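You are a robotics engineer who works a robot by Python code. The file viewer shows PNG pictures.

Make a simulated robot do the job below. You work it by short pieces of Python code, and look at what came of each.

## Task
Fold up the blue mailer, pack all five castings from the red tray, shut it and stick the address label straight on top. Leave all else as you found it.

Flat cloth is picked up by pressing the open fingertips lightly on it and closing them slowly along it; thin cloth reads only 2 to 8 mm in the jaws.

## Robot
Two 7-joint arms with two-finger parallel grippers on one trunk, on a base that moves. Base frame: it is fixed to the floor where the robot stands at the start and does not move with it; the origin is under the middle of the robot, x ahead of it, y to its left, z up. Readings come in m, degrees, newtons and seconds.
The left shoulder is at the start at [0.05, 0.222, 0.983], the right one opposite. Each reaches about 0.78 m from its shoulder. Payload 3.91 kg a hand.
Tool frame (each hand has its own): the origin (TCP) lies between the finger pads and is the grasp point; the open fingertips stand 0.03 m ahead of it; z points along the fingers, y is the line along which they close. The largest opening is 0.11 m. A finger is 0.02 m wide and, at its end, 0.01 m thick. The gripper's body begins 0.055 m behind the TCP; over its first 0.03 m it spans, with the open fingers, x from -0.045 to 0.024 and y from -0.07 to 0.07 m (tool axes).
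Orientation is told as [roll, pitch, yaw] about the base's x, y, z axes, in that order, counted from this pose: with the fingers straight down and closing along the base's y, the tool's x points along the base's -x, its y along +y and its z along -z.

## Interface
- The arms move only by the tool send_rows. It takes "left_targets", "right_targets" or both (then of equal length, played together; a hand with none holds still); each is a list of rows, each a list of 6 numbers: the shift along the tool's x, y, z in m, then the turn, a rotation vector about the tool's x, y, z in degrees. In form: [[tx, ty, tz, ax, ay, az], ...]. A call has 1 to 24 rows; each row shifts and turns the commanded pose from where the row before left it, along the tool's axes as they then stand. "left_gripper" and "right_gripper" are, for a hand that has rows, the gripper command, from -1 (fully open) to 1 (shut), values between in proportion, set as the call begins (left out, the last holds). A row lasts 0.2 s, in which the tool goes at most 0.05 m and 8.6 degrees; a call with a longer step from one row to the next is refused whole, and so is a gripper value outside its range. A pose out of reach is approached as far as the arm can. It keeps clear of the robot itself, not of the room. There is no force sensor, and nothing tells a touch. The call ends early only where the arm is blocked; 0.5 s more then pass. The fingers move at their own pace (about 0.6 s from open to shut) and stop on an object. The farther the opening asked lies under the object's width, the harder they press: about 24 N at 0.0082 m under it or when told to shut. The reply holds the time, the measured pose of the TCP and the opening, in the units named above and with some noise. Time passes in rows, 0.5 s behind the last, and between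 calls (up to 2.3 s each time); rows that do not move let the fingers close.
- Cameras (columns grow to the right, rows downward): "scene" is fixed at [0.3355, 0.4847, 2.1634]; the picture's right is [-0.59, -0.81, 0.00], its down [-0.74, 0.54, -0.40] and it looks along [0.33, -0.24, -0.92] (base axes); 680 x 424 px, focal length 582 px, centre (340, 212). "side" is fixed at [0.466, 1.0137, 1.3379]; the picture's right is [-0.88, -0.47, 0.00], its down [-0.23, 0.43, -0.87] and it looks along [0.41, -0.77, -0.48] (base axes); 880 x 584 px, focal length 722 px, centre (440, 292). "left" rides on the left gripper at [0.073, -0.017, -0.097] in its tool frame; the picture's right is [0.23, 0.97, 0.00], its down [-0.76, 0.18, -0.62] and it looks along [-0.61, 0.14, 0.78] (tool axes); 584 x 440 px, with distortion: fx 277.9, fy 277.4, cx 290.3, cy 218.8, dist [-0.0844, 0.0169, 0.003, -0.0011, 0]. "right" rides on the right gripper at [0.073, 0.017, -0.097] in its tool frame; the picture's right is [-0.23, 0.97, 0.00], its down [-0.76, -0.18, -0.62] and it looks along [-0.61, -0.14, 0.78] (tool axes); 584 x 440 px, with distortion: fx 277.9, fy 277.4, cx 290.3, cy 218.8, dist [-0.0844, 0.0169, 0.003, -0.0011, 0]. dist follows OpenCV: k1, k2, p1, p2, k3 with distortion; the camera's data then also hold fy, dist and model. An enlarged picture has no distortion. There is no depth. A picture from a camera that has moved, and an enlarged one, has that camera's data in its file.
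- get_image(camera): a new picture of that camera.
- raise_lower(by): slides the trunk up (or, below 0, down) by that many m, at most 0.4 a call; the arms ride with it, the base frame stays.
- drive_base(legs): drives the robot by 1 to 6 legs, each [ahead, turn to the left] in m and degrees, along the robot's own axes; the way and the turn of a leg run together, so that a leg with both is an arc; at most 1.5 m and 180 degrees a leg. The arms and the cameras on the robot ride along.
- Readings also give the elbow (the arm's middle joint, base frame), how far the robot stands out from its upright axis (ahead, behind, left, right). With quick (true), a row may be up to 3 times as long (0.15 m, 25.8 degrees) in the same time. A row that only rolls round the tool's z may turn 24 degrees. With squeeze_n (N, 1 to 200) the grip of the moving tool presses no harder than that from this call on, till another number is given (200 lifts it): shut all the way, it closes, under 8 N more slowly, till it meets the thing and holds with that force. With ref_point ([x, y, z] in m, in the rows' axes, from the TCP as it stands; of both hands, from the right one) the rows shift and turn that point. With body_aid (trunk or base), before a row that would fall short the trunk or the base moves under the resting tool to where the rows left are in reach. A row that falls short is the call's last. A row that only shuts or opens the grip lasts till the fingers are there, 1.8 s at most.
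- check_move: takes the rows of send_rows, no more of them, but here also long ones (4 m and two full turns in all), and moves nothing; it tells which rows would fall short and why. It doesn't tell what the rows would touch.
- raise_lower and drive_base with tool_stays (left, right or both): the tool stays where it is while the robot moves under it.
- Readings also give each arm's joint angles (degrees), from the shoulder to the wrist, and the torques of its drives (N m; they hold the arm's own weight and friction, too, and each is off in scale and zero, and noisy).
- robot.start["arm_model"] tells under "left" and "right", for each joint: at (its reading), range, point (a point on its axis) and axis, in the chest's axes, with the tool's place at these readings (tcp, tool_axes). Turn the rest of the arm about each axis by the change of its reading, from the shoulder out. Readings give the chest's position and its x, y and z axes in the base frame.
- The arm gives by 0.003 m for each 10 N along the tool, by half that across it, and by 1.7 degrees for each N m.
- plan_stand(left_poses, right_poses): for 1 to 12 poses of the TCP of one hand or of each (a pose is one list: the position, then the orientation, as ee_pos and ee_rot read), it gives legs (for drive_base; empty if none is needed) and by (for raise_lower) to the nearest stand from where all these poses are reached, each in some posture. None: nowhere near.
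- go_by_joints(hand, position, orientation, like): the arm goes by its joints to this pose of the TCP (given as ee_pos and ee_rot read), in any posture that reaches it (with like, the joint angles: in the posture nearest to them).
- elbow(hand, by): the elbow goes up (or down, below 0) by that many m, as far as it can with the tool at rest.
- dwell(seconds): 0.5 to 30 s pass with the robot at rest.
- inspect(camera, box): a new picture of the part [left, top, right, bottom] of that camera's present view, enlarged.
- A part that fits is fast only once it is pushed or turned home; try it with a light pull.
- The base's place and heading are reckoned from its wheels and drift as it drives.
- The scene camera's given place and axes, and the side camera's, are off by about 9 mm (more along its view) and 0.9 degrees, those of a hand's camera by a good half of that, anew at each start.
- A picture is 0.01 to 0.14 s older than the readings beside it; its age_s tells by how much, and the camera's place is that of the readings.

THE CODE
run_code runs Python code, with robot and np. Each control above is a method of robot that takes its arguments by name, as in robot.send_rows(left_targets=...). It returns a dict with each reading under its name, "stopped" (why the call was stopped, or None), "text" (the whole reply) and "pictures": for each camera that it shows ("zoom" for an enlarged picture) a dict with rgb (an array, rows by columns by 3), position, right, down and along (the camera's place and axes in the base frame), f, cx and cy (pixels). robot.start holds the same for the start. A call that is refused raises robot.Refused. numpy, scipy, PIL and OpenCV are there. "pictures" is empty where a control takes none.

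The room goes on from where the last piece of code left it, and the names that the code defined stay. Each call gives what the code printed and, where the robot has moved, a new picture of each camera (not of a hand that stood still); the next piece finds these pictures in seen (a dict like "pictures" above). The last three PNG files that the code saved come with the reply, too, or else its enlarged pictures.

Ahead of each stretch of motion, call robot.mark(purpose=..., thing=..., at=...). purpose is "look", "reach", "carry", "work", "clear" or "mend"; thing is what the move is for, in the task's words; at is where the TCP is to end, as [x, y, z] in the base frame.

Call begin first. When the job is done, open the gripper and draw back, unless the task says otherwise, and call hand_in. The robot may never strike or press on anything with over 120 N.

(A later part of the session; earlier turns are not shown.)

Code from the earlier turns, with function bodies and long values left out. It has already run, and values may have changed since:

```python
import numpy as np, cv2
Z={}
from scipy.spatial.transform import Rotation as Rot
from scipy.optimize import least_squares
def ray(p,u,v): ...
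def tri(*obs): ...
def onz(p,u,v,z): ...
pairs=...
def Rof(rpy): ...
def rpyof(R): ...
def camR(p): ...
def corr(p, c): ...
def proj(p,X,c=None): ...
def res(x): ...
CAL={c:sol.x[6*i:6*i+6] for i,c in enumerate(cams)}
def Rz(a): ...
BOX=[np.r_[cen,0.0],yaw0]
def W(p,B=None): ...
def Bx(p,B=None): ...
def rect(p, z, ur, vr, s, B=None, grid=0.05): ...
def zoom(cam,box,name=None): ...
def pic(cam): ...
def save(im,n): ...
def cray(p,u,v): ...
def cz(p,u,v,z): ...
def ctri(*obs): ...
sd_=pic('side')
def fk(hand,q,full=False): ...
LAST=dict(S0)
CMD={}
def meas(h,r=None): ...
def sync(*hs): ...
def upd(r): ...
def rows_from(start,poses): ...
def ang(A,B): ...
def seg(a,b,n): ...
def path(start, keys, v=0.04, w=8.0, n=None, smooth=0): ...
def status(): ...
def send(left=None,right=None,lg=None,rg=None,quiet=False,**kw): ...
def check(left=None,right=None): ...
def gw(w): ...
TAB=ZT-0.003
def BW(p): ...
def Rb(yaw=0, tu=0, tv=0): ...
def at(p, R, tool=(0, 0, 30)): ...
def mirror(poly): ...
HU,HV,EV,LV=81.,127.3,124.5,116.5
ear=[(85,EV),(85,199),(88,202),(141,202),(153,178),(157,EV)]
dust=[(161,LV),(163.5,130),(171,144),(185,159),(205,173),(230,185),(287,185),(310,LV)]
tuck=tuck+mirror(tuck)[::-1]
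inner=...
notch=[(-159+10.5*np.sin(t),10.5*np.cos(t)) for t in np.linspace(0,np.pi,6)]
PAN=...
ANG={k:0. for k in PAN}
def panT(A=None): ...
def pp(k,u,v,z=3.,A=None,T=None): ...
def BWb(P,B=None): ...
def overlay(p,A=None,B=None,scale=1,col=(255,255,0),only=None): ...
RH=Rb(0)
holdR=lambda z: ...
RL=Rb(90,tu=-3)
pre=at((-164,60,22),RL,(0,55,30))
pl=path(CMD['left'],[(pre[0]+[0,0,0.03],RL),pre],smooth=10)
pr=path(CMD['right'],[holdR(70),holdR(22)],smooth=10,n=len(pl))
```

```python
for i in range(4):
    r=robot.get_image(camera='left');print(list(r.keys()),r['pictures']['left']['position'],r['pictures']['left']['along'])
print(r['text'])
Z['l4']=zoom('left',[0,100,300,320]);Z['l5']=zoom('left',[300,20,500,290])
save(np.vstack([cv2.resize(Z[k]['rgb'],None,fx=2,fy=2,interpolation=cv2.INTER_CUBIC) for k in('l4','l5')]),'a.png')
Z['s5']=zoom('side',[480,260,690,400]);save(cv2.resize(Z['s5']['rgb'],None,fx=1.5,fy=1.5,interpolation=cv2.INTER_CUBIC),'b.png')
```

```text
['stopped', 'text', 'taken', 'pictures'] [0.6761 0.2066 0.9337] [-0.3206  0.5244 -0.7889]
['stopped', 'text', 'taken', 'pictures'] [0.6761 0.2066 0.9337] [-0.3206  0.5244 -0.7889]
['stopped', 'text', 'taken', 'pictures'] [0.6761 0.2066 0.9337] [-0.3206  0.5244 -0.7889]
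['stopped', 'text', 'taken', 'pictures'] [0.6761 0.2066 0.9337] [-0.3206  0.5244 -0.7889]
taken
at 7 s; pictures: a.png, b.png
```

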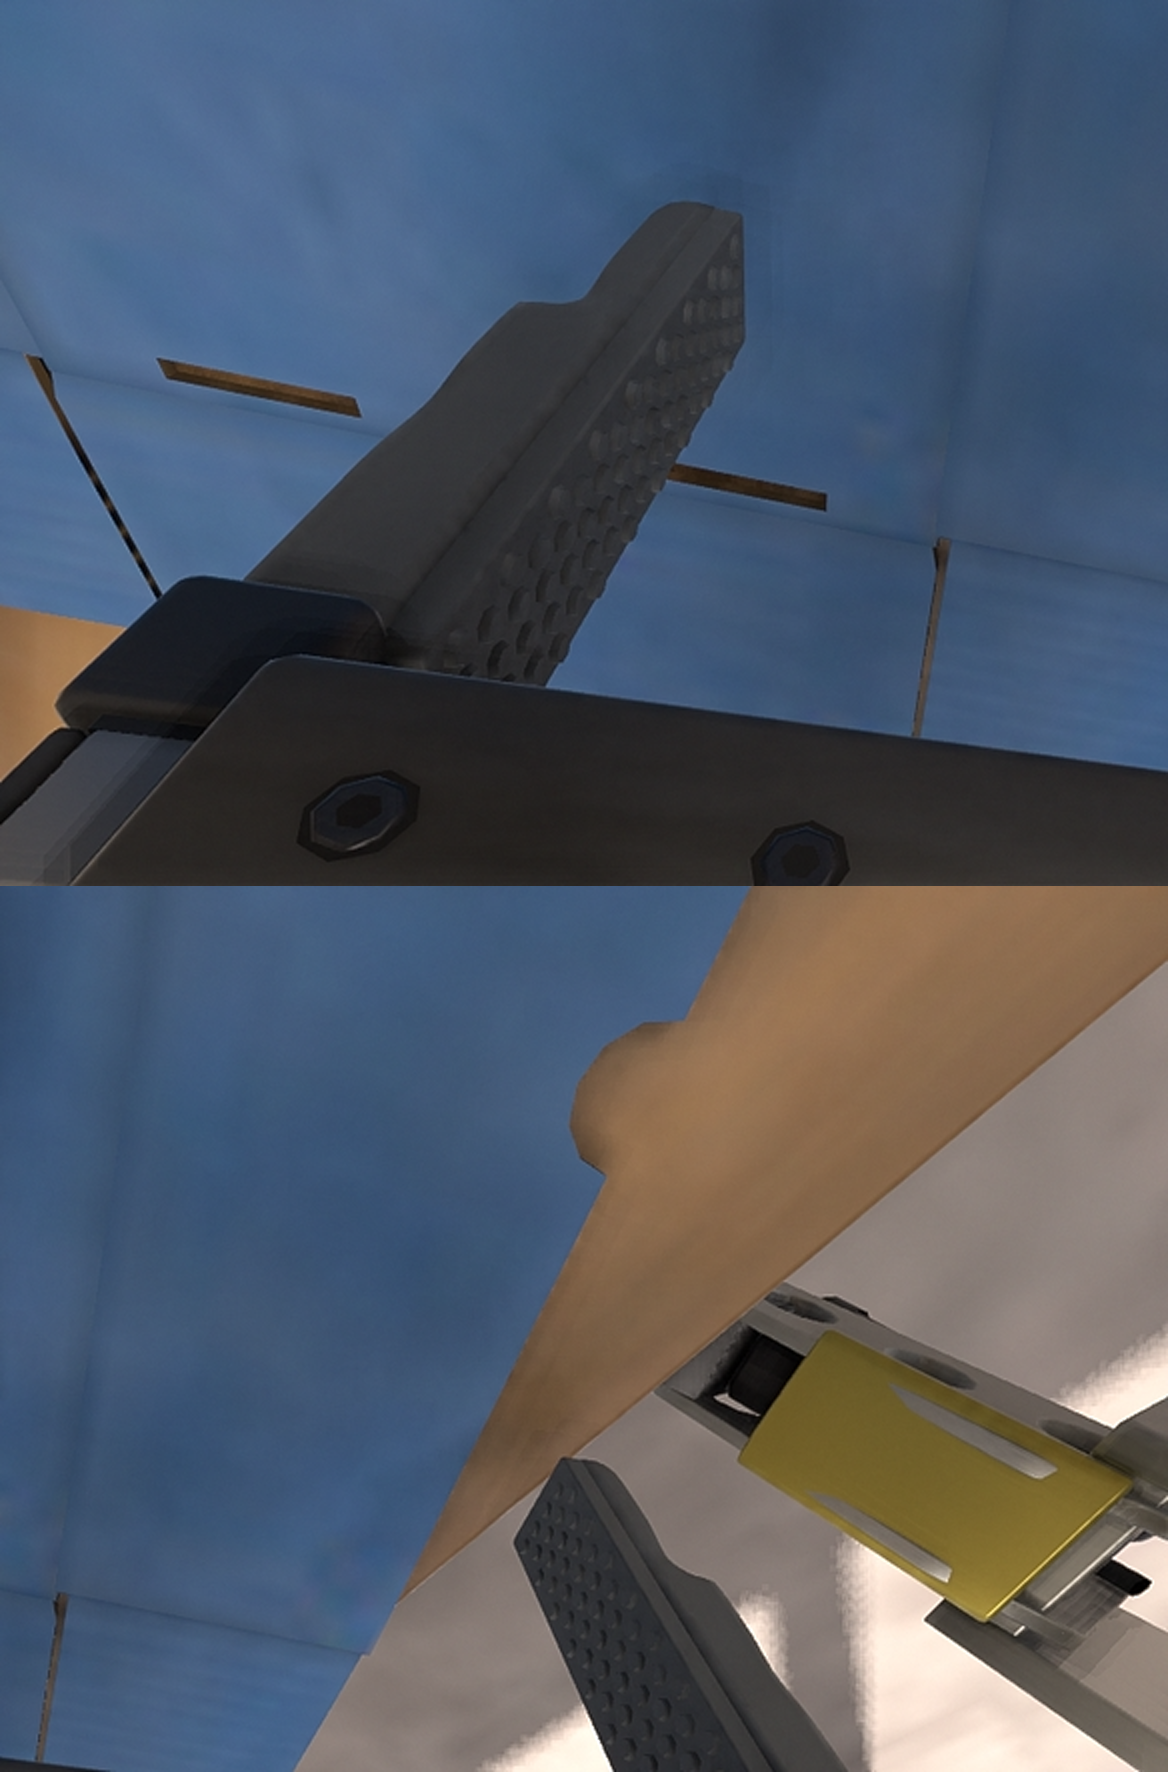

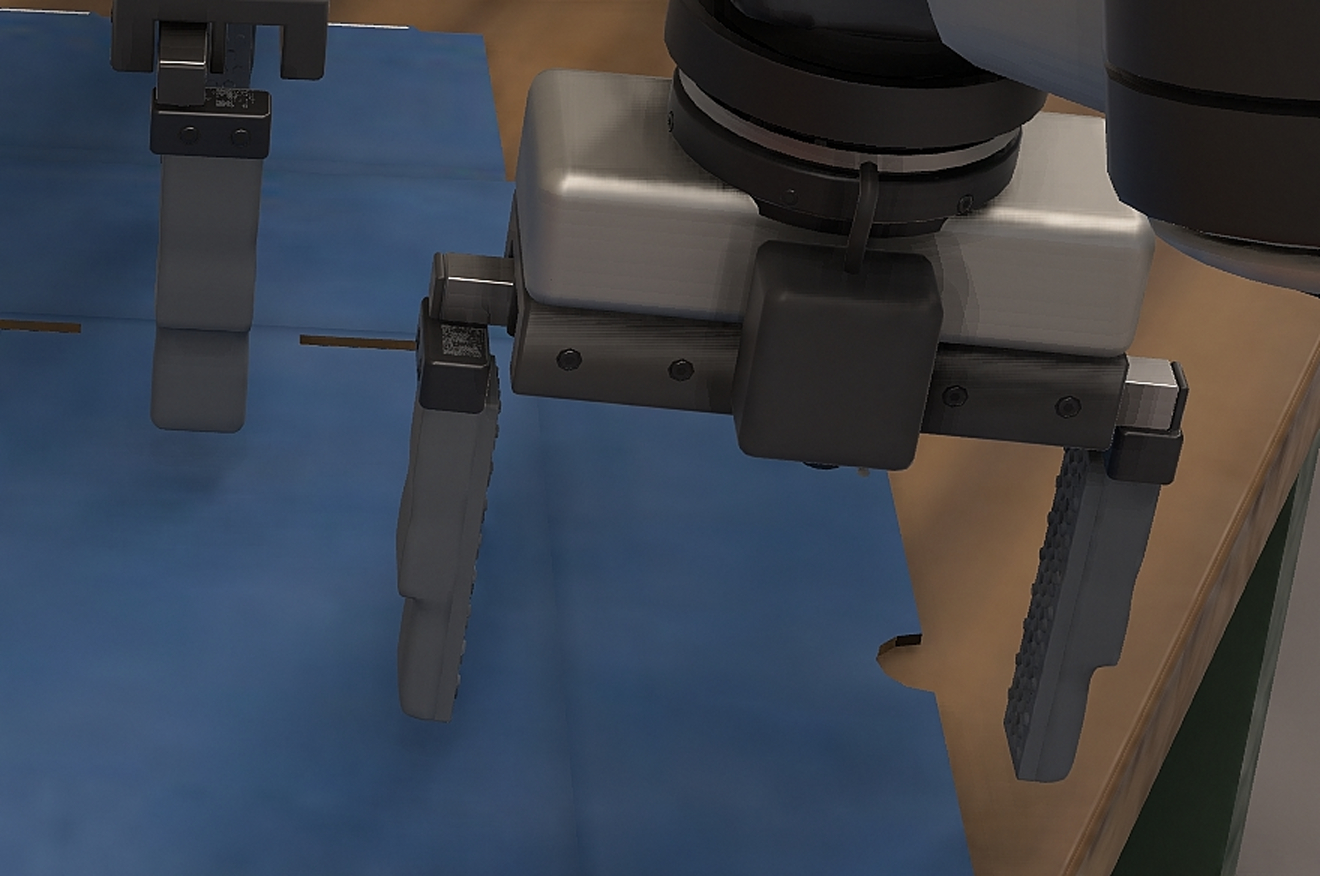

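```python
OB=[] # (picture,u,v,kind,point,sigma px)
def ob(k,s,lst,kind='box',sig=0.8):
    for (u,v),P in lst: OB.append((Z[k],u/s,v/s,kind,np.array(P,float),sig))
ob('l4',2,[((260,388),(43,121.2,3)),((35,356),(83.4,124.7,3)),((942,539),(-83.4,124.7,3))],sig=1.2)
ob('l5',2,[((62,709),(-83.4,124.7,3)),((686,133),(-159,-10.5,3)),((606,290),(-159,10.5,3)),((370,768),(-159,124.5,3))],sig=1.5)
ob('l2',2,[((137,76),(43,-121.2,3)),((730,249),(43,121.2,3)),((1052,413),(75.2,287.6,3)),((802,693),(287,185,3)),((163,561),(287,-185,3))])
ob('r2',2,[((336,314),(-43,-121.2,3)),((355,461),(43,-121.2,3)),((799,216),(-43,121.2,3)),((764,384),(43,121.2,3)),((34,316),(-75.2,-287.6,3)),((120,555),(75.2,-287.6,3)),((314,753),(287,-185,3)),((1048,384),(75.2,287.6,3))])
ob('r3',2,[((504,165),(-43,-121.2,3)),((584,440),(43,-121.2,3)),((107,93),(-82.3,-206,3))])
ML,MR=meas('left'),meas('right')
tw=lambda M,p:M[0]+M[1]@(np.array(p,float)/1000)
ob('l4',2,[((744,212),tw(ML,(10,-55,30))),((744,337),tw(ML,(-10,-55,30)))],'w',1.5)
ob('l5',2,[((566,572),tw(ML,(10,55,30))),((514,655),tw(ML,(-10,55,30)))],'w',1.5)
ob('r3',2,[((355,360),tw(MR,(10,-55,30))),((386,417),tw(MR,(-10,-55,30))),((796,266),tw(MR,(10,55,30))),((796,335),tw(MR,(-10,55,30)))],'w',1.0)
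ob('s5',1.5,[((1020,778),tw(ML,(-10,55,30))),((1004,722),tw(ML,(10,55,30))),((451,720),tw(ML,(-10,-55,30))),((197,431),tw(MR,(0,64,30)))],'w',2.5)
MP={'BR':(83.4,-124.9),'FR':(-83.4,-124.9),'BL':(83.4,124.9),'FL':(-83.4,124.9),'iRb':(75.2,-287.6),'iRf':(-75.2,-287.6),'iLb':(75.2,287.6),'iLf':(-75.2,287.6),'lidFL':(317.6,116.7),'lidFR':(317.6,-116.7),'dustL':(286.7,184.8),'dustR':(286.7,-184.8),'FWR':(-158.6,-124.5),'FWL':(-158.6,124.5),'slFL':(-43,121.2),'slBL':(43,121.2),'slFR':(-43,-121.2),'slBR':(43,-121.2)}
for n,v in pairs.items():
    for a,u_,v_ in v:
        if a!='l1': OB.append((Z[a],u_,v_,'box',np.array([*MP[n],3.]),1.2))
cams=['scene','side','left','right'];pk=['l2','r2','l4','r3']
def res2(x):
    C={c:x[6*i:6*i+6] for i,c in enumerate(cams)};B=[np.r_[x[24:26],0],x[26]];tab=x[27];s=x[28];r=[]
    for p,u,v,kind,P,sig in OB:
        X=W(P*[s,s,1]/1000+[0,0,tab],B) if kind=='box' else P
        c=C[p['cam']].copy()
        for j,k in enumerate(pk[:2]):
            if p is Z[k]: c=c+x[29+6*j:35+6*j]
        r+=list((proj(p,X,c)[0]-[u,v])/sig)
    for c in cams:
        k=1 if c in('scene','side') else 0.55
        r+=list(C[c][:3]/(np.array([.006,.006,.010])*k))+list(C[c][3:]/(np.radians(0.55)*k))
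    r+=[(s-1)/0.005]+list(x[29:]/np.tile([.0006]*3+[.0012]*3,2))
    return np.array(r)
x0=np.r_[np.concatenate([CAL[c] for c in cams]),BOX[0][:2],BOX[1],TAB,1,np.zeros(12)]
sol=least_squares(res2,x0,x_scale=0.01);sd=np.sqrt(np.diag(np.linalg.inv(sol.jac.T@sol.jac)))
print(sol.cost,len(sol.fun));print(sol.x[:24].reshape(4,6));print(sol.x[24:29],sd[24:29],'was',BOX,TAB)
print(sol.fun[:70].round(1))
```

```text
61.58786804983649 179
[[-0.0032  0.     -0.0176 -0.0016 -0.0094  0.0184]
 [-0.0023  0.0027  0.003  -0.0004  0.0046  0.004 ]
 [-0.0016 -0.0054  0.0053 -0.0104 -0.0025  0.005 ]
 [ 0.0022  0.0013  0.0049  0.002   0.0003  0.0014]]
[ 0.7641  0.2544 21.7466  0.7784  1.0014] [0.0002 0.0003 0.0927 0.0004 0.0015] was [array([0.7634, 0.2536, 0.    ]), np.float64(21.973923477449475)] 0.7796
[ 0.5 -0.7 -2.1 -0.9  1.2 -0.1  0.4 -0.4 -0.2  1.2  1.7 -1.1  0.6  0.5  1.   0.6 -0.1 -0.2 -0.9 -0.5 -0.9  0.3  0.6  0.1  0.4  0.8  0.1  0.1 -1.1  0.5 -0.6
 -0.2  0.5  0.6 -1.3 -1.7  0.1  0.2  1.4 -1.1  2.1  1.2  0.6  0.  -0.8 -0.8 -0.1 -0.2  0.8  2.2 -1.5 -1.7 -1.2  0.5 -0.6 -1.5  0.4  0.5 -1.  -1.1 -0.8  1.9
 -1.3  0.5 -0.8 -0.3  1.   0.7  0.6 -2.7]
at 7 s; pictures: none, as the robot has not moved
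```

```python
CAL={c:sol.x[6*i:6*i+6].copy() for i,c in enumerate(cams)};BOX=[np.r_[sol.x[24:26],0],sol.x[26]];TAB=sol.x[27]
def tip(h,tool=(0,0,30),r=None):
    p,R=meas(h,r);return (Bx(p+R@np.array(tool,float)/1000)-[0,0,TAB])*1000
RH=Rb(0);RL=Rb(90,tu=-3)
pr=[holdR(12),holdR(5),holdR(1),holdR(-2)]
pl=[at((-163,60,z),RL,(0,55,30)) for z in(12,5,2,0.2)]
robot.mark(purpose='reach',thing='blue mailer: hold the base, fingertip to the front wall edge',at=list(map(float,pl[-1][0])))
r=send(pl,pr)
print(tip('left',(0,55,30)),tip('right',(0,55,30)),tip('right',(0,-55,30)))
print(LAST['left_joint torques'],LAST['right_joint torques'])
p=zoom('side',[600,360,680,420],'a.png');p=zoom('left',[330,130,460,260],'b.png')
```

```text
> left joints allow a turn about the tool's z of: [170.0, -190.0] | right joints allow a turn about the tool's z of: [290.0, -50.0]
left box mm [-111.    61.5   35.4] err [-1.3  1.5  2.4] rot err 0.1 w 109.9 q [  90   25 -113  115 -103   69    1]
right box mm [  -1.3 -116.1   34.3] err [-1.3 -1.1  6.3] rot err 0.1 w 110.2 q [  84   31 -103   94  -96   74 -114]
chest [0.3426, 0.0742, 1.1131] t 8.6
[-164.3348   61.4075    2.5651] [ -1.1716 -61.1298   4.3025] [  -1.261  -171.1298    4.3025]
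[12.11, -0.42, 5.44, 0.24, -0.08, -0.29, -0.08] [8.6, -1.18, 3.49, -0.43, -0.57, -1.19, 0.04]
at 9 s; pictures: scene, right, left, side, a.png, b.png
```

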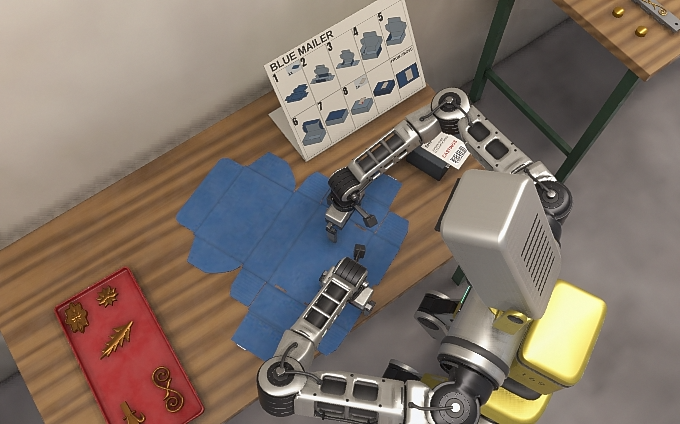

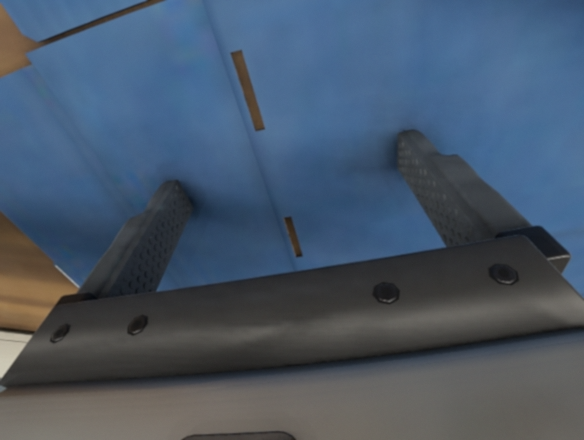

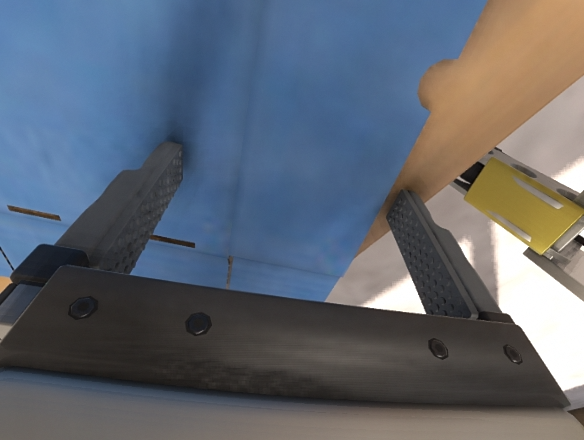

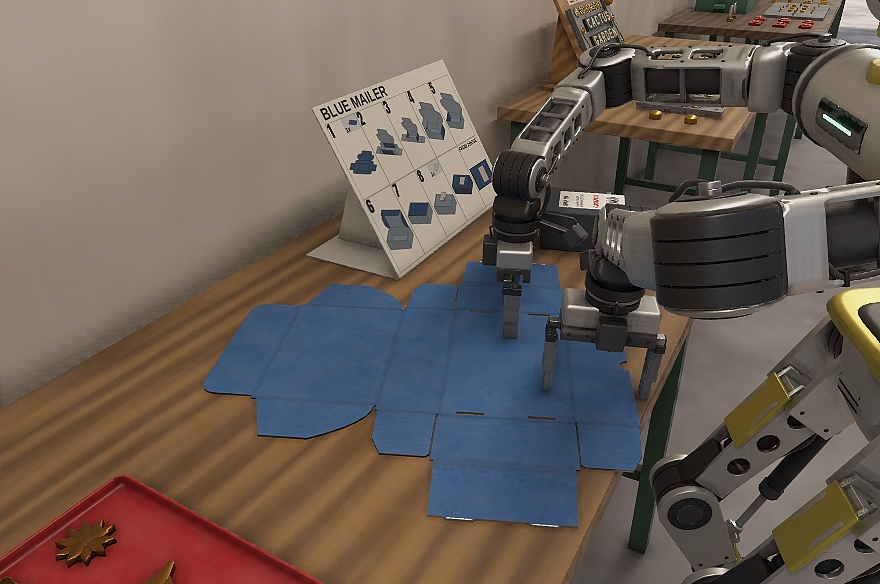

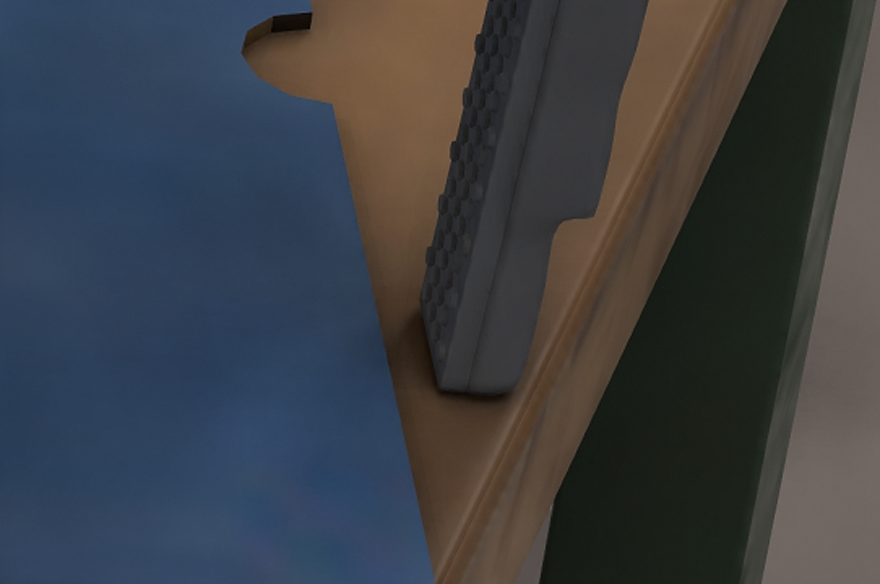

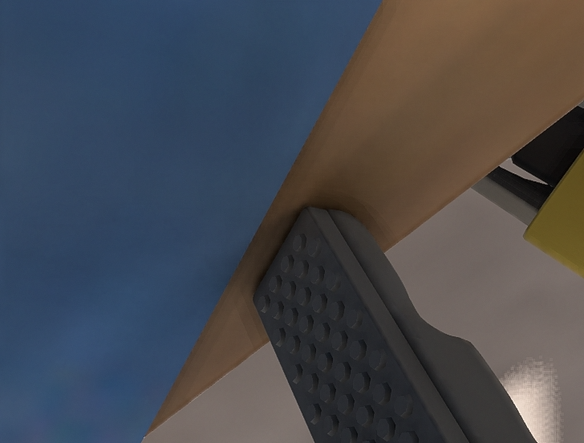

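```python
def res3(x): return np.r_[res2(x),(x[27]-0.7796)/0.0002]
sol=least_squares(res3,sol.x,x_scale=0.01);print(sol.cost,sol.x[24:29])
CAL={c:sol.x[6*i:6*i+6].copy() for i,c in enumerate(cams)};BOX=[np.r_[sol.x[24:26],0],sol.x[26]];TAB=0.7796
def bias(h,e): CMD[h]=(CMD[h][0]+Rz(BOX[1])@np.array(e,float)/1000,CMD[h][1])
bias('left',(-0.4,1.2,1.7));bias('right',(-1.5,-0.3,-1))
def ctip(h,tool=(0,0,30)):
    p,R=CMD[h];return (Bx(p+R@np.array(tool,float)/1000)-[0,0,TAB])*1000
print(ctip('left',(0,55,30)),ctip('right'))
RL=Rb(90,tu=-3);P=at((-163,60,0.4),RL,(0,55,30))
robot.mark(purpose='work',thing='blue mailer: fold the front wall up',at=list(map(float,P[0])))
r=send([P,P,P,P],lg=1,squeeze_n=2.5)
print(tip('left',(0,LAST['left_width']*500,30)),LAST['left_joint torques'])
p=zoom('side',[600,360,680,420],'a.png')
```

```text
65.81668661333043 [ 0.7639  0.2543 21.7165  0.7793  0.9997]
[-163.259    61.1442    0.6975] [  -1.267  -115.2701   -4.2025]
  > left joints allow a turn about the tool's z of: [170.0, -190.0]
left box mm [-111.6   59.9   33.8] err [-1.9 -0.1  0.6] rot err 0.4 w 92.7 q [  90   24 -113  115 -102   70    1]
right box mm [   0.8 -115.6   32.6] err [ 2.  -0.4  6.8] rot err 0.3 w 110.2 q [  84   31 -103   94  -96   74 -114]
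chest [0.3426, 0.0745, 1.1128] t 9.8
[-156.3904   60.1683    1.5718] [13.97, -0.3, 6.59, -0.74, -0.59, -0.16, -0.09]
at 10 s; pictures: scene, left, side, a.png
```

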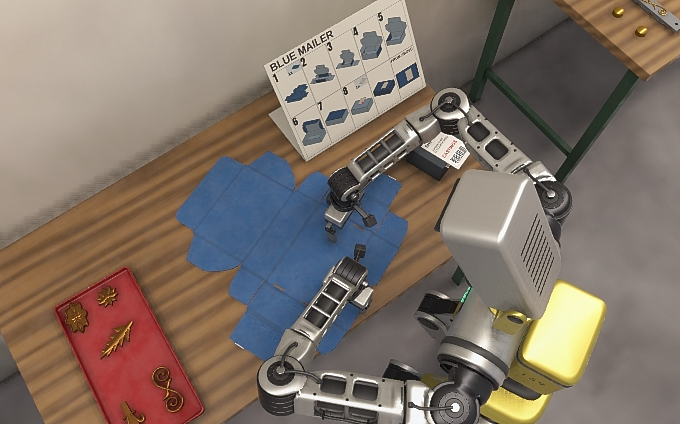

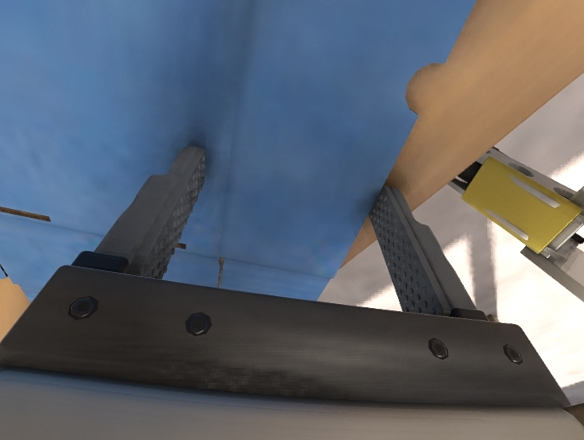

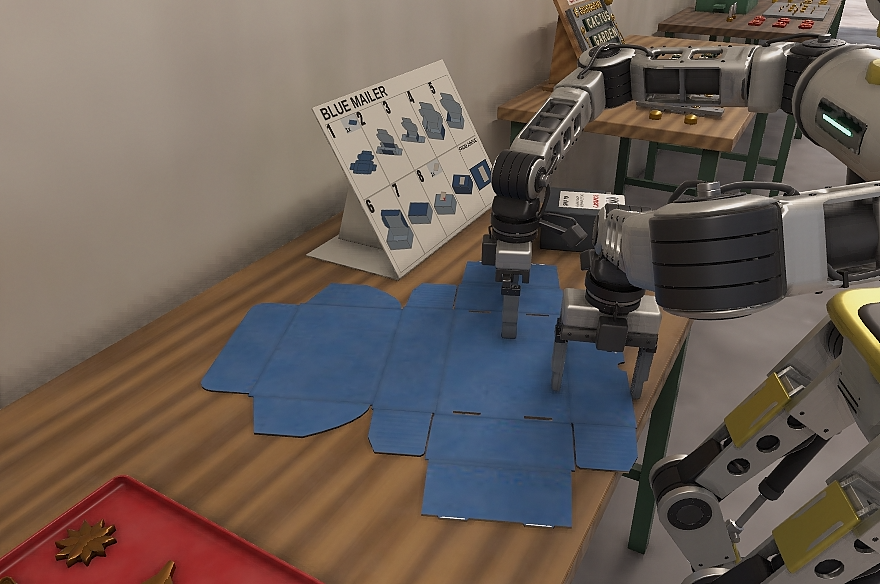

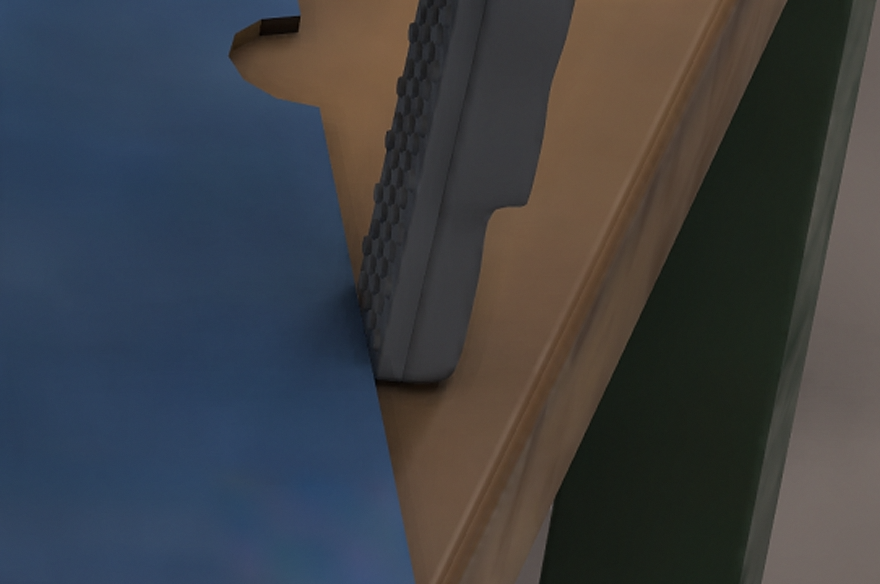

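```python
P0=CMD['left']
def arcF(ph): return (P0[0]+Rz(BOX[1])@np.array([78*(1-np.cos(np.radians(ph))),0,78*np.sin(np.radians(ph))])/1000,P0[1])
r=send([arcF(a) for a in(2,6,12,18,25)])
print(tip('left',(0,LAST['left_width']*500,30)),LAST['left_joint torques'])
p=zoom('side',[540,300,700,480],'a.png')
```

```text
> left joints allow a turn about the tool's z of: [170.0, -170.0]
left box mm [-102.3   58.2   66.6] err [-0.  -1.8  0.4] rot err 0.3 w 63.3 q [  94   25 -110  115  -98   72   -1]
right box mm [   0.6 -115.7   32.3] err [ 1.9 -0.4  6.5] rot err 0.4 w 110.2 q [  84   31 -103   93  -96   74 -114]
chest [0.3429, 0.0745, 1.1129] t 14.4
[-132.3299   58.0062   34.9323] [12.48, -0.01, 6.04, 0.41, -0.18, -0.13, -0.04]
at 15 s; pictures: scene, left, side, a.png
```

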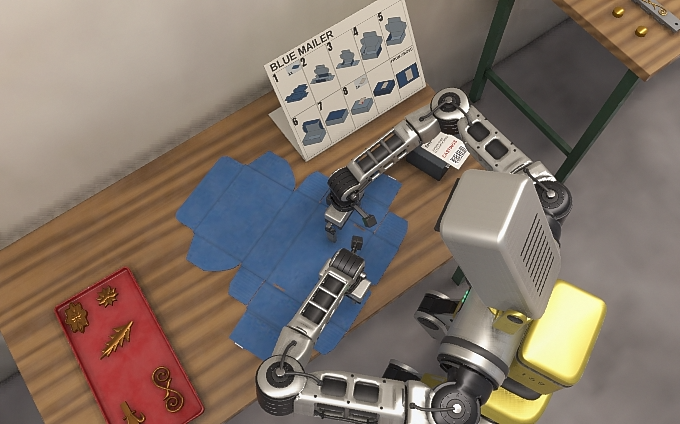

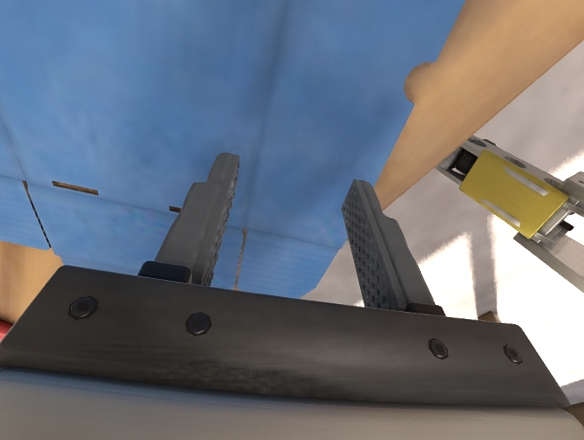

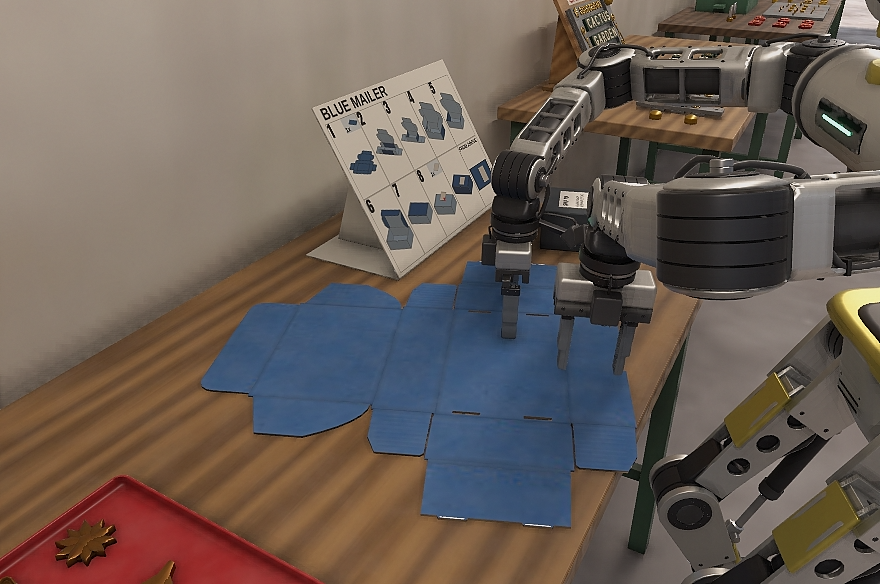

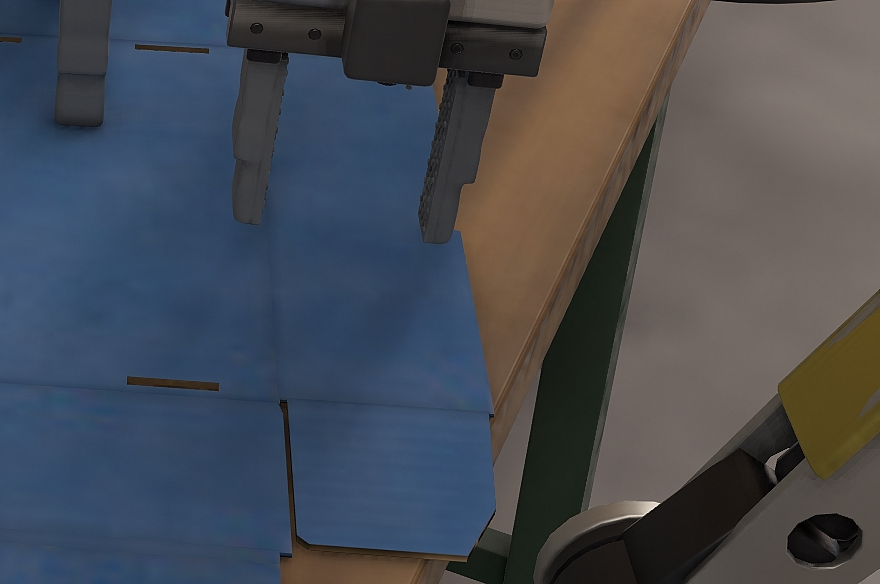

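```python
def jac(hand,q,toolpt=(0,0,0.03)):
    P,R=fk(hand,q);X=P+R@np.array(toolpt);J=np.zeros((6,7))
    for i in range(7):
        q2=np.array(q,float);q2[i]+=0.01;P2,R2=fk(hand,q2)
        J[:3,i]=(P2+R2@np.array(toolpt)-X)/np.radians(0.01);J[3:,i]=Rot.from_matrix(R2@R.T).as_rotvec()/np.radians(0.01)
    return J
def force(hand,q,dt,toolpt=(0,0,0.03)):
    J=jac(hand,q,toolpt)[:3];w=np.array([1,1,1,1.5,4,4,4.]);f=np.linalg.lstsq(J.T*w[:,None],np.array(dt)*w,rcond=None)[0]
    return f,J.T@f
print('L push',force('left',[90,24,-113,115,-102,70,1],np.array([13.97,-0.3,6.59,-0.74,-0.59,-0.16,-0.09])-[12.11,-0.42,5.44,0.24,-0.08,-0.29,-0.08],(0,0.046,0.03)))
print('R press',force('right',[84,31,-103,94,-96,74,-114],np.array([8.6,-1.18,3.49,-0.43,-0.57,-1.19,0.04])-[13.65,0.63,6.52,0.44,-0.17,-0.07,0.07]))
print(LAST['right_joint torques'],LAST['right_ee_rot'])
a=zoom('side',[400,370,660,540]);save(overlay(a,scale=1.5),'a.png');b=zoom('side',[190,250,600,470]);save(overlay(b,scale=1.5),'b.png')
```

```text
L push (array([3.0284, 0.2358, 3.3081]), array([ 1.828 ,  0.5422,  1.1549, -0.9166, -0.51  ,  0.0998, -0.0189]))
R press (array([  3.8689,   4.166 , -15.9324]), array([-5.0806, -1.2117, -2.9993, -0.7332, -0.3838, -1.1726,  0.0003]))
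[7.95, -0.64, 2.97, -0.07, -0.16, -0.72, -0.1] [0.1, -0.3, 21.5]
at 18 s; pictures: a.png, b.png
```

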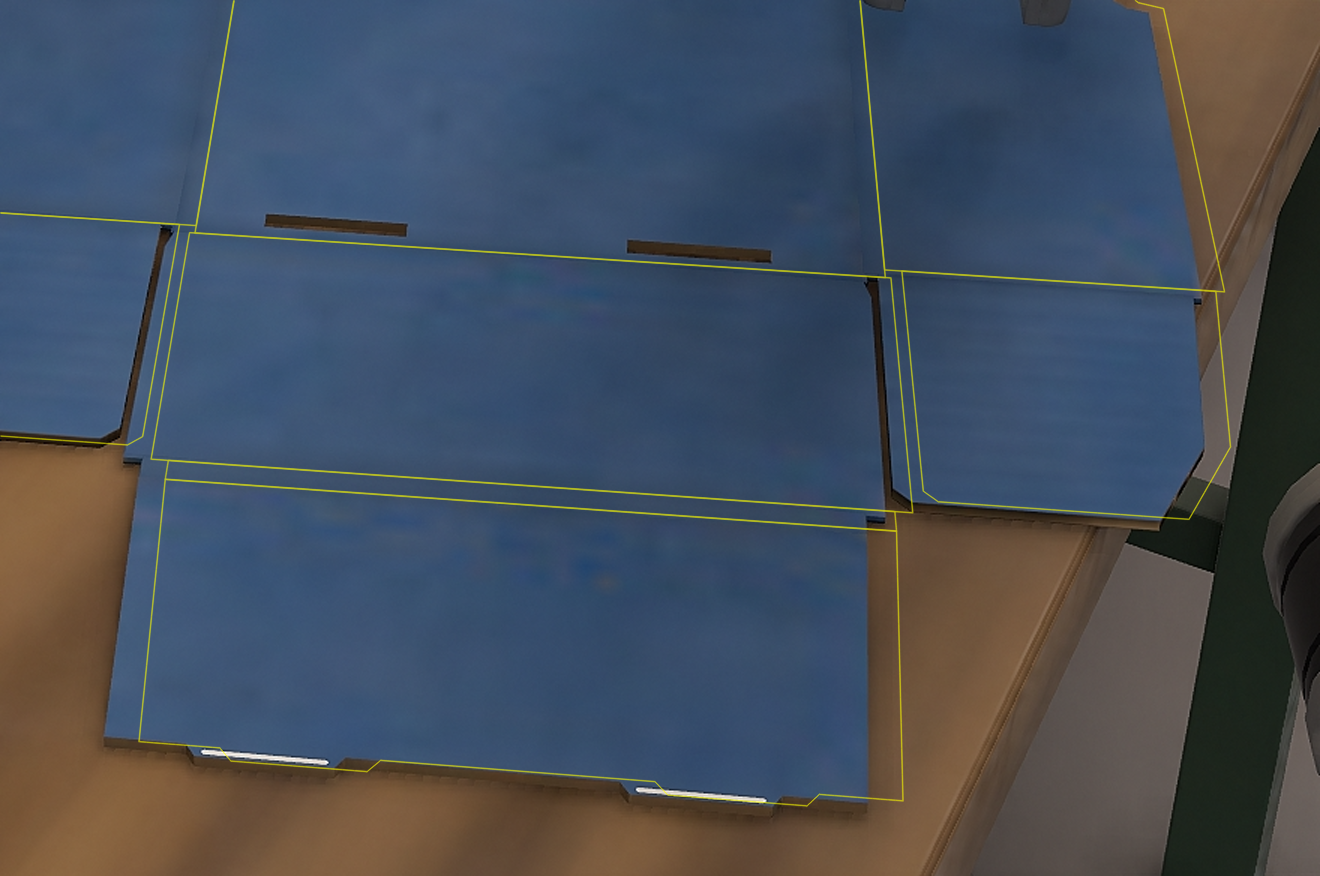

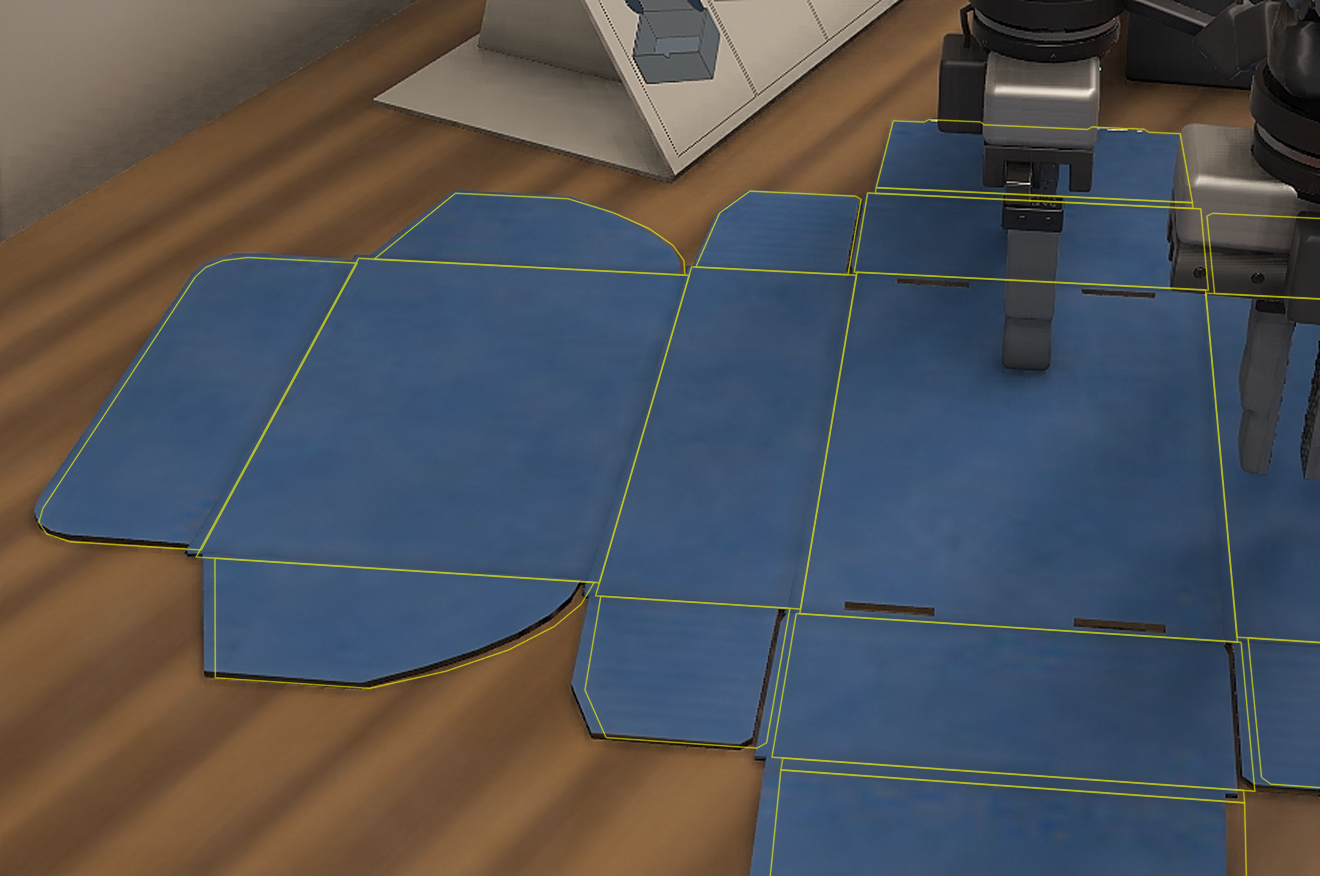

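```python
from scipy.ndimage import map_coordinates, gaussian_filter
def blue(p):
    im=p['rgb'].astype(float);return gaussian_filter(np.clip((im[...,2]-im[...,0])/(im.sum(2)/3+10),-0.15,0.45),0.7)
def edgepts(keys):
    out=[]
    for k in keys:
        poly=np.array(PAN[k][3],float);c=poly.mean(0)
        for a,b in zip(poly,np.roll(poly,-1,0)):
            L=np.linalg.norm(b-a)
            if L<12: continue
            n=np.array([-(b-a)[1],(b-a)[0]])/L
            if n@((a+b)/2-c)<0: n=-n
            for t in np.linspace(4/L,1-4/L,max(2,int(L/7))): out.append((k,a+(b-a)*t,n,(b-a)/L))
    return out
def fitbox(pics,keys=None,free=(),pose=True,B0=None,A0=None,rng=(10,5,3),show=True):
    B=[np.array((B0 or BOX)[0]),(B0 or BOX)[1]];A=dict(A0 or ANG);E=edgepts(keys or [k for k in PAN if k!='base']);bl=[blue(p) for p in pics]
    def un(x):
        B2=[B[0]+[x[0]/1000,x[1]/1000,0],B[1]+x[2]] if pose else B;A2=dict(A)
        for i,k in enumerate(free): A2[k]=A[k]+x[3+i]
        return B2,A2
    def pts(B2,A2,idx,zz,off=(0,0)):
        T=panT(A2);return BWb(np.array([(T[E[i][0]]@[*(E[i][1]+off[0]*E[i][2]+off[1]*E[i][3]),zz[E[i][0]],1])[:3] for i in idx]),B2)
    for rg in rng:
        D=[];T=panT(A);al=range(len(E))
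        for p,b in zip(pics,bl):
            o,_=corr(p,CAL[p['cam']]);zz={k:3. if (Rz(B[1])@T[k][:3,2])@(o-BWb(pp(k,*PAN[k][3][0],T=T),B))>0 else 0. for k in PAN}
            X=pts(B,A,al,zz);q=proj(p,X);qn=proj(p,pts(B,A,al,zz,(1,0)))-q;qt=proj(p,pts(B,A,al,zz,(0,1)))-q
            n=np.stack([-qt[:,1],qt[:,0]],1);n/=np.linalg.norm(n,axis=1)[:,None];n*=np.sign((n*qn).sum(1))[:,None]
            pxmm=p['f']/np.linalg.norm(X-o,axis=1)/1000;s=np.linspace(-rg,rg,61)[None]*pxmm[:,None]
            Q=q[:,None]+n[:,None]*s[...,None]-0.5;V=map_coordinates(b,[Q[...,1],Q[...,0]],order=1,cval=np.nan)
            idx=[];tg=[]
            for i in al:
                v=V[i]
                if np.isnan(v).any() or v[:3].mean()<0.35 or v[-3:].mean()>-0.05: continue
                j=np.argmax(v<0.15);f=(v[j-1]-0.15)/(v[j-1]-v[j]);idx.append(i);tg.append(q[i]+n[i]*(s[i,j-1]+f*(s[i,j]-s[i,j-1])))
            if idx: D.append((p,idx,np.array(tg),n[idx],pxmm[idx],zz))
        def f(x):
            B2,A2=un(x);return np.concatenate([((proj(p,pts(B2,A2,idx,zz))-tg)*n).sum(1)/k for p,idx,tg,n,k,zz in D]+[x*0.01])
        s_=least_squares(f,np.zeros(3+len(free)),loss='cauchy',f_scale=rg/6);B,A=un(s_.x)
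    if show: print('fit',B[0][:2],round(B[1],2),{k:round(A[k],1) for k in free},'n',[len(d[1]) for d in D],'med %.2f'%np.median(np.abs(s_.fun)))
    return B,A
def views(): return [zoom('side',[195,230,680,560]),zoom('scene',[165,140,425,385])]
V=views();B,A=fitbox(V,free=['F']);fitbox(V[:1]);fitbox(V[1:]);BOX=B
save(overlay(V[0],scale=1.5),'a.png');save(overlay(V[1],scale=1.5),'b.png')
ed=[cz(sd_,*q,TAB) for q in((726,238),(640,425),(560,584))];print(ed)
```

```text
fit [0.767 0.256] 21.05 {'F': np.float64(-1.1)} n [255, 218] med 0.37
fit [0.767 0.256] 21.03 {} n [256] med 0.37
fit [0.7671 0.256 ] 21.05 {} n [217] med 0.35
[array([ 0.5654, -0.2946,  0.7796]), array([0.5725, 0.3058, 0.7796]), array([0.5811, 0.5644, 0.7796])]
at 18 s; pictures: a.png, b.png
```

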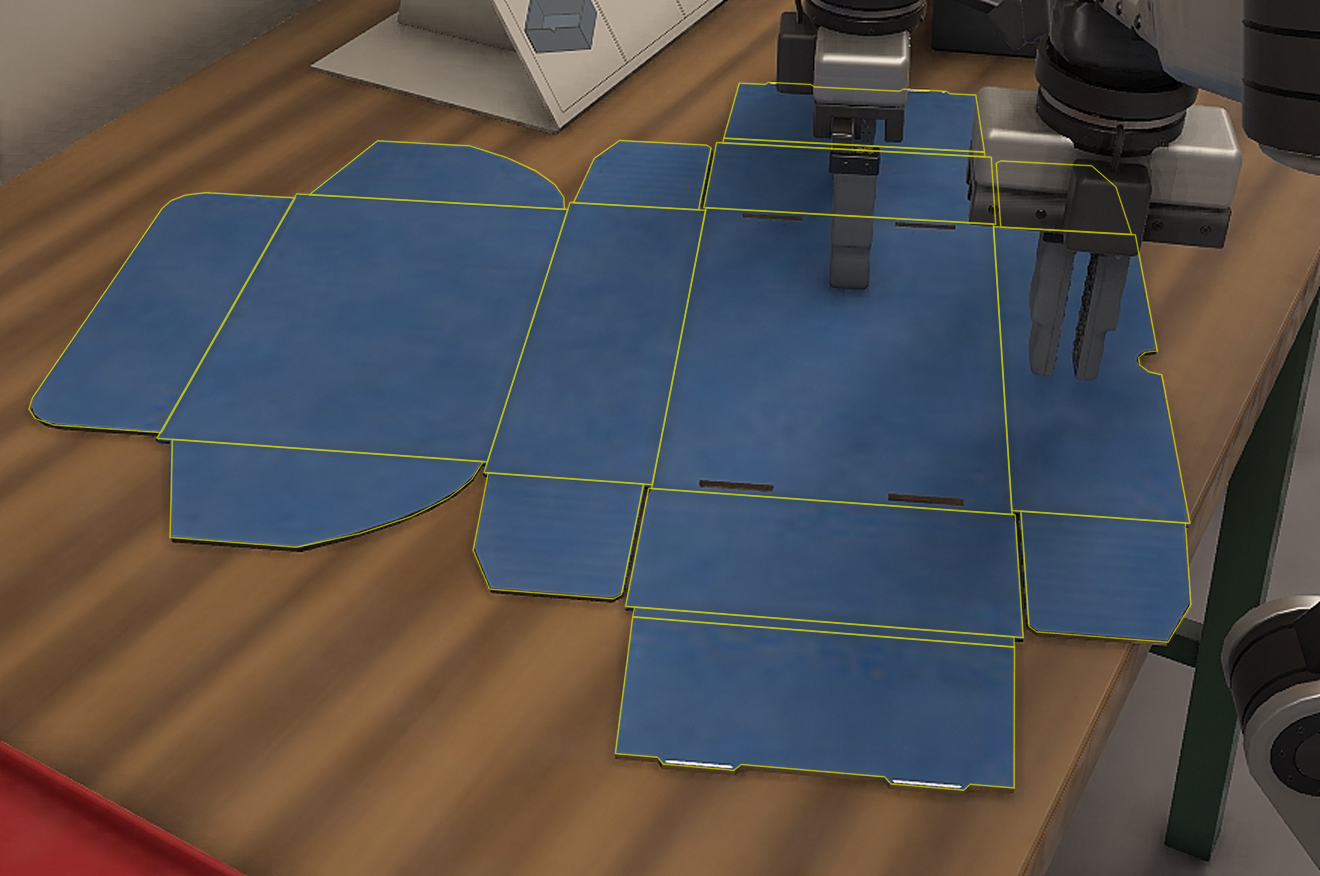

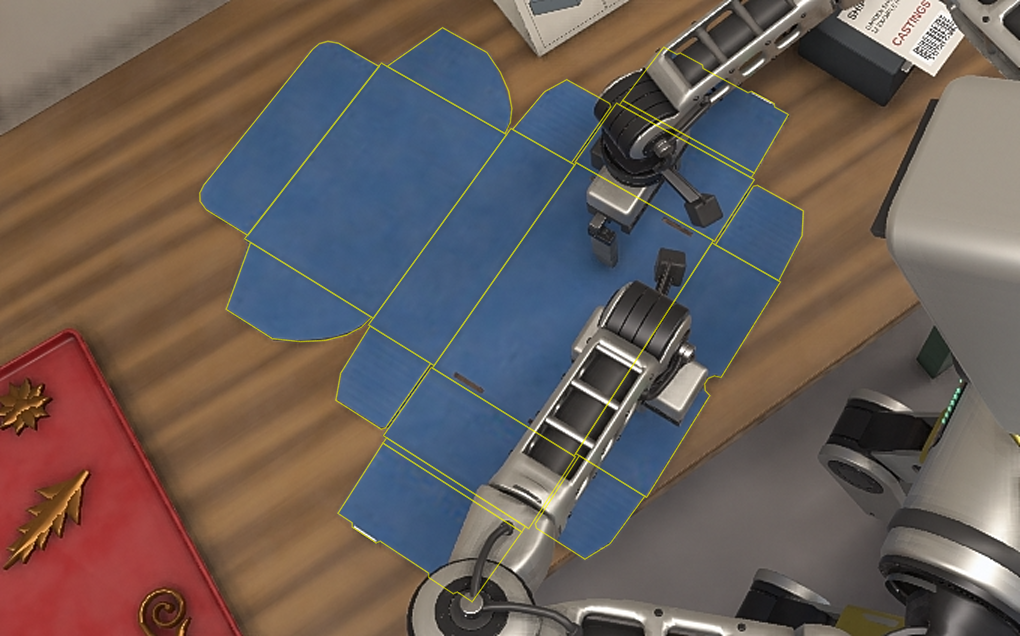

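```python
BOX=[BOX[0]+[-0.055,0,0],BOX[1]]
R0=CMD['right'];d=np.array([-0.055,0,0])
pr=[(R0[0]+d*t+[0,0,dz],R0[1]) for t,dz in((0,.002),(.12,.002),(.35,.002),(.62,.002),(.87,.002),(1,.002),(1,-.002))]
RL=Rb(90,tu=-22);PL=at((-177,95,16),RL,(0,55,30))
pl=path(CMD['left'],[PL],n=7)
hook=at((-153,95,-15),RL,(0,55,30))
check(pl+[hook],pr)
```

```text
left left hand would fall short: row 7 (row 7: joint 4 at its end (1 is at the shoulder); short by 0.008 m and 1.0 degrees; another posture of the arm reaches the last pose; with body_aid the robot looks for a place from which the rows are in reach)
right every row is in reach
at 18 s; pictures: scene, left, side
```

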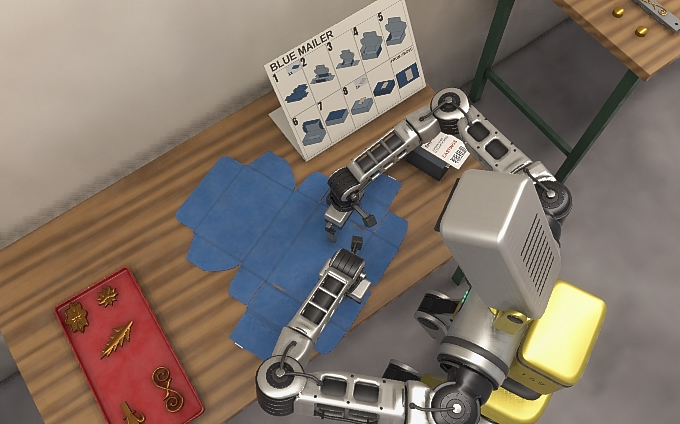

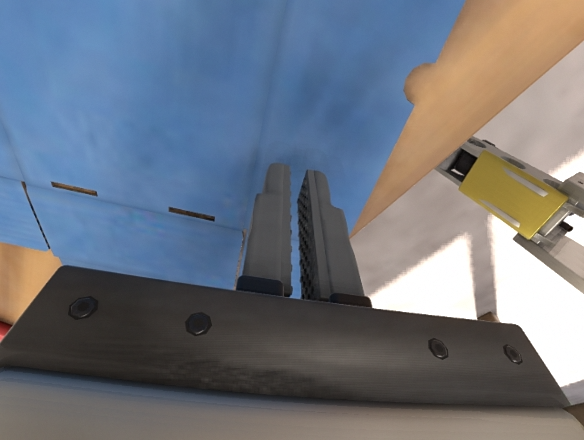

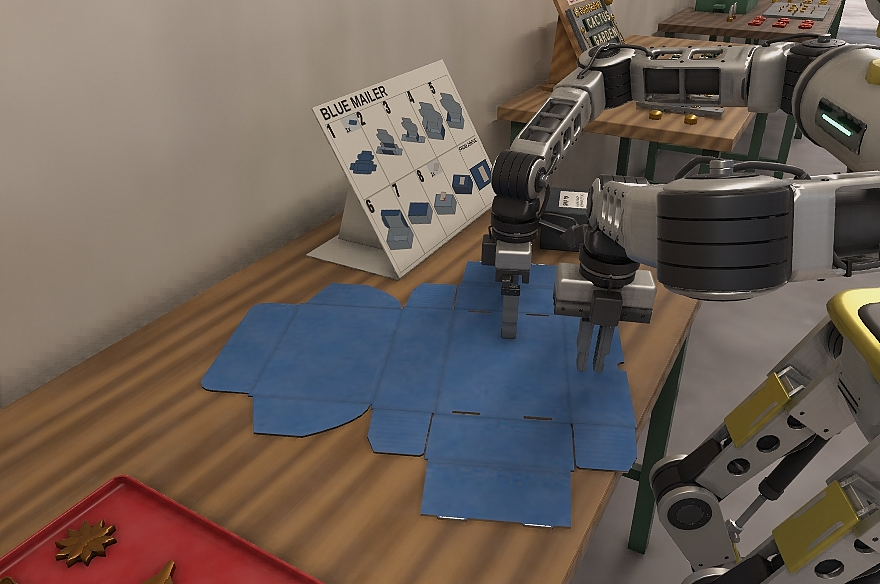

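```python
RL=Rb(90,tu=-20);VH=75;PL=at((-171,VH,9),RL,(0,55,30))
pl=path(CMD['left'],[at((-160,VH,24),RL,(0,55,30)),PL],n=7,smooth=5)
hook=at((-153.5,VH,-15),RL,(0,55,30))
t=robot.check_move(left_targets=rows_from(CMD['left'],pl+[hook]))['text'];print(t)
if 'every row' in t:
    robot.mark(purpose='mend',thing='blue mailer: draw the front wall over the table edge',at=list(map(float,pr[-1][0])))
    r=send(pl,pr,lg=-1,squeeze_n=200)
    V=views();B,A=fitbox(V,rng=(15,8,4,3));save(overlay(V[0],B=B,scale=1.5),'a.png')
    print(LAST['left_joint torques'],LAST['right_joint torques'])
```

```text
every row is in reach
  > left joints allow a turn about the tool's z of: [230.0, -190.0] | right joints allow a turn about the tool's z of: [280.0, -70.0]
left box mm [-127.1   73.6   54.3] err [ 2.5 -1.4 -1.7] rot err 0.1 w 110.0 q [  93   30 -120  141 -130   79   27]
right box mm [   2.6 -114.2   33.1] err [6.1 1.5 9.3] rot err 1.0 w 110.1 q [  84   31 -104  104 -100   75 -103]
chest [0.3428, 0.0744, 1.1134] t 20.1
fit [0.7203 0.2522] 18.48 {} n [60, 38] med 0.52
[10.31, -0.01, 4.45, 1.14, -0.32, -0.01, -0.1] [3.15, -2.09, 1.1, 1.71, 1.19, -0.77, 0.07]
at 20 s; pictures: scene, right, left, side, a.png
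```

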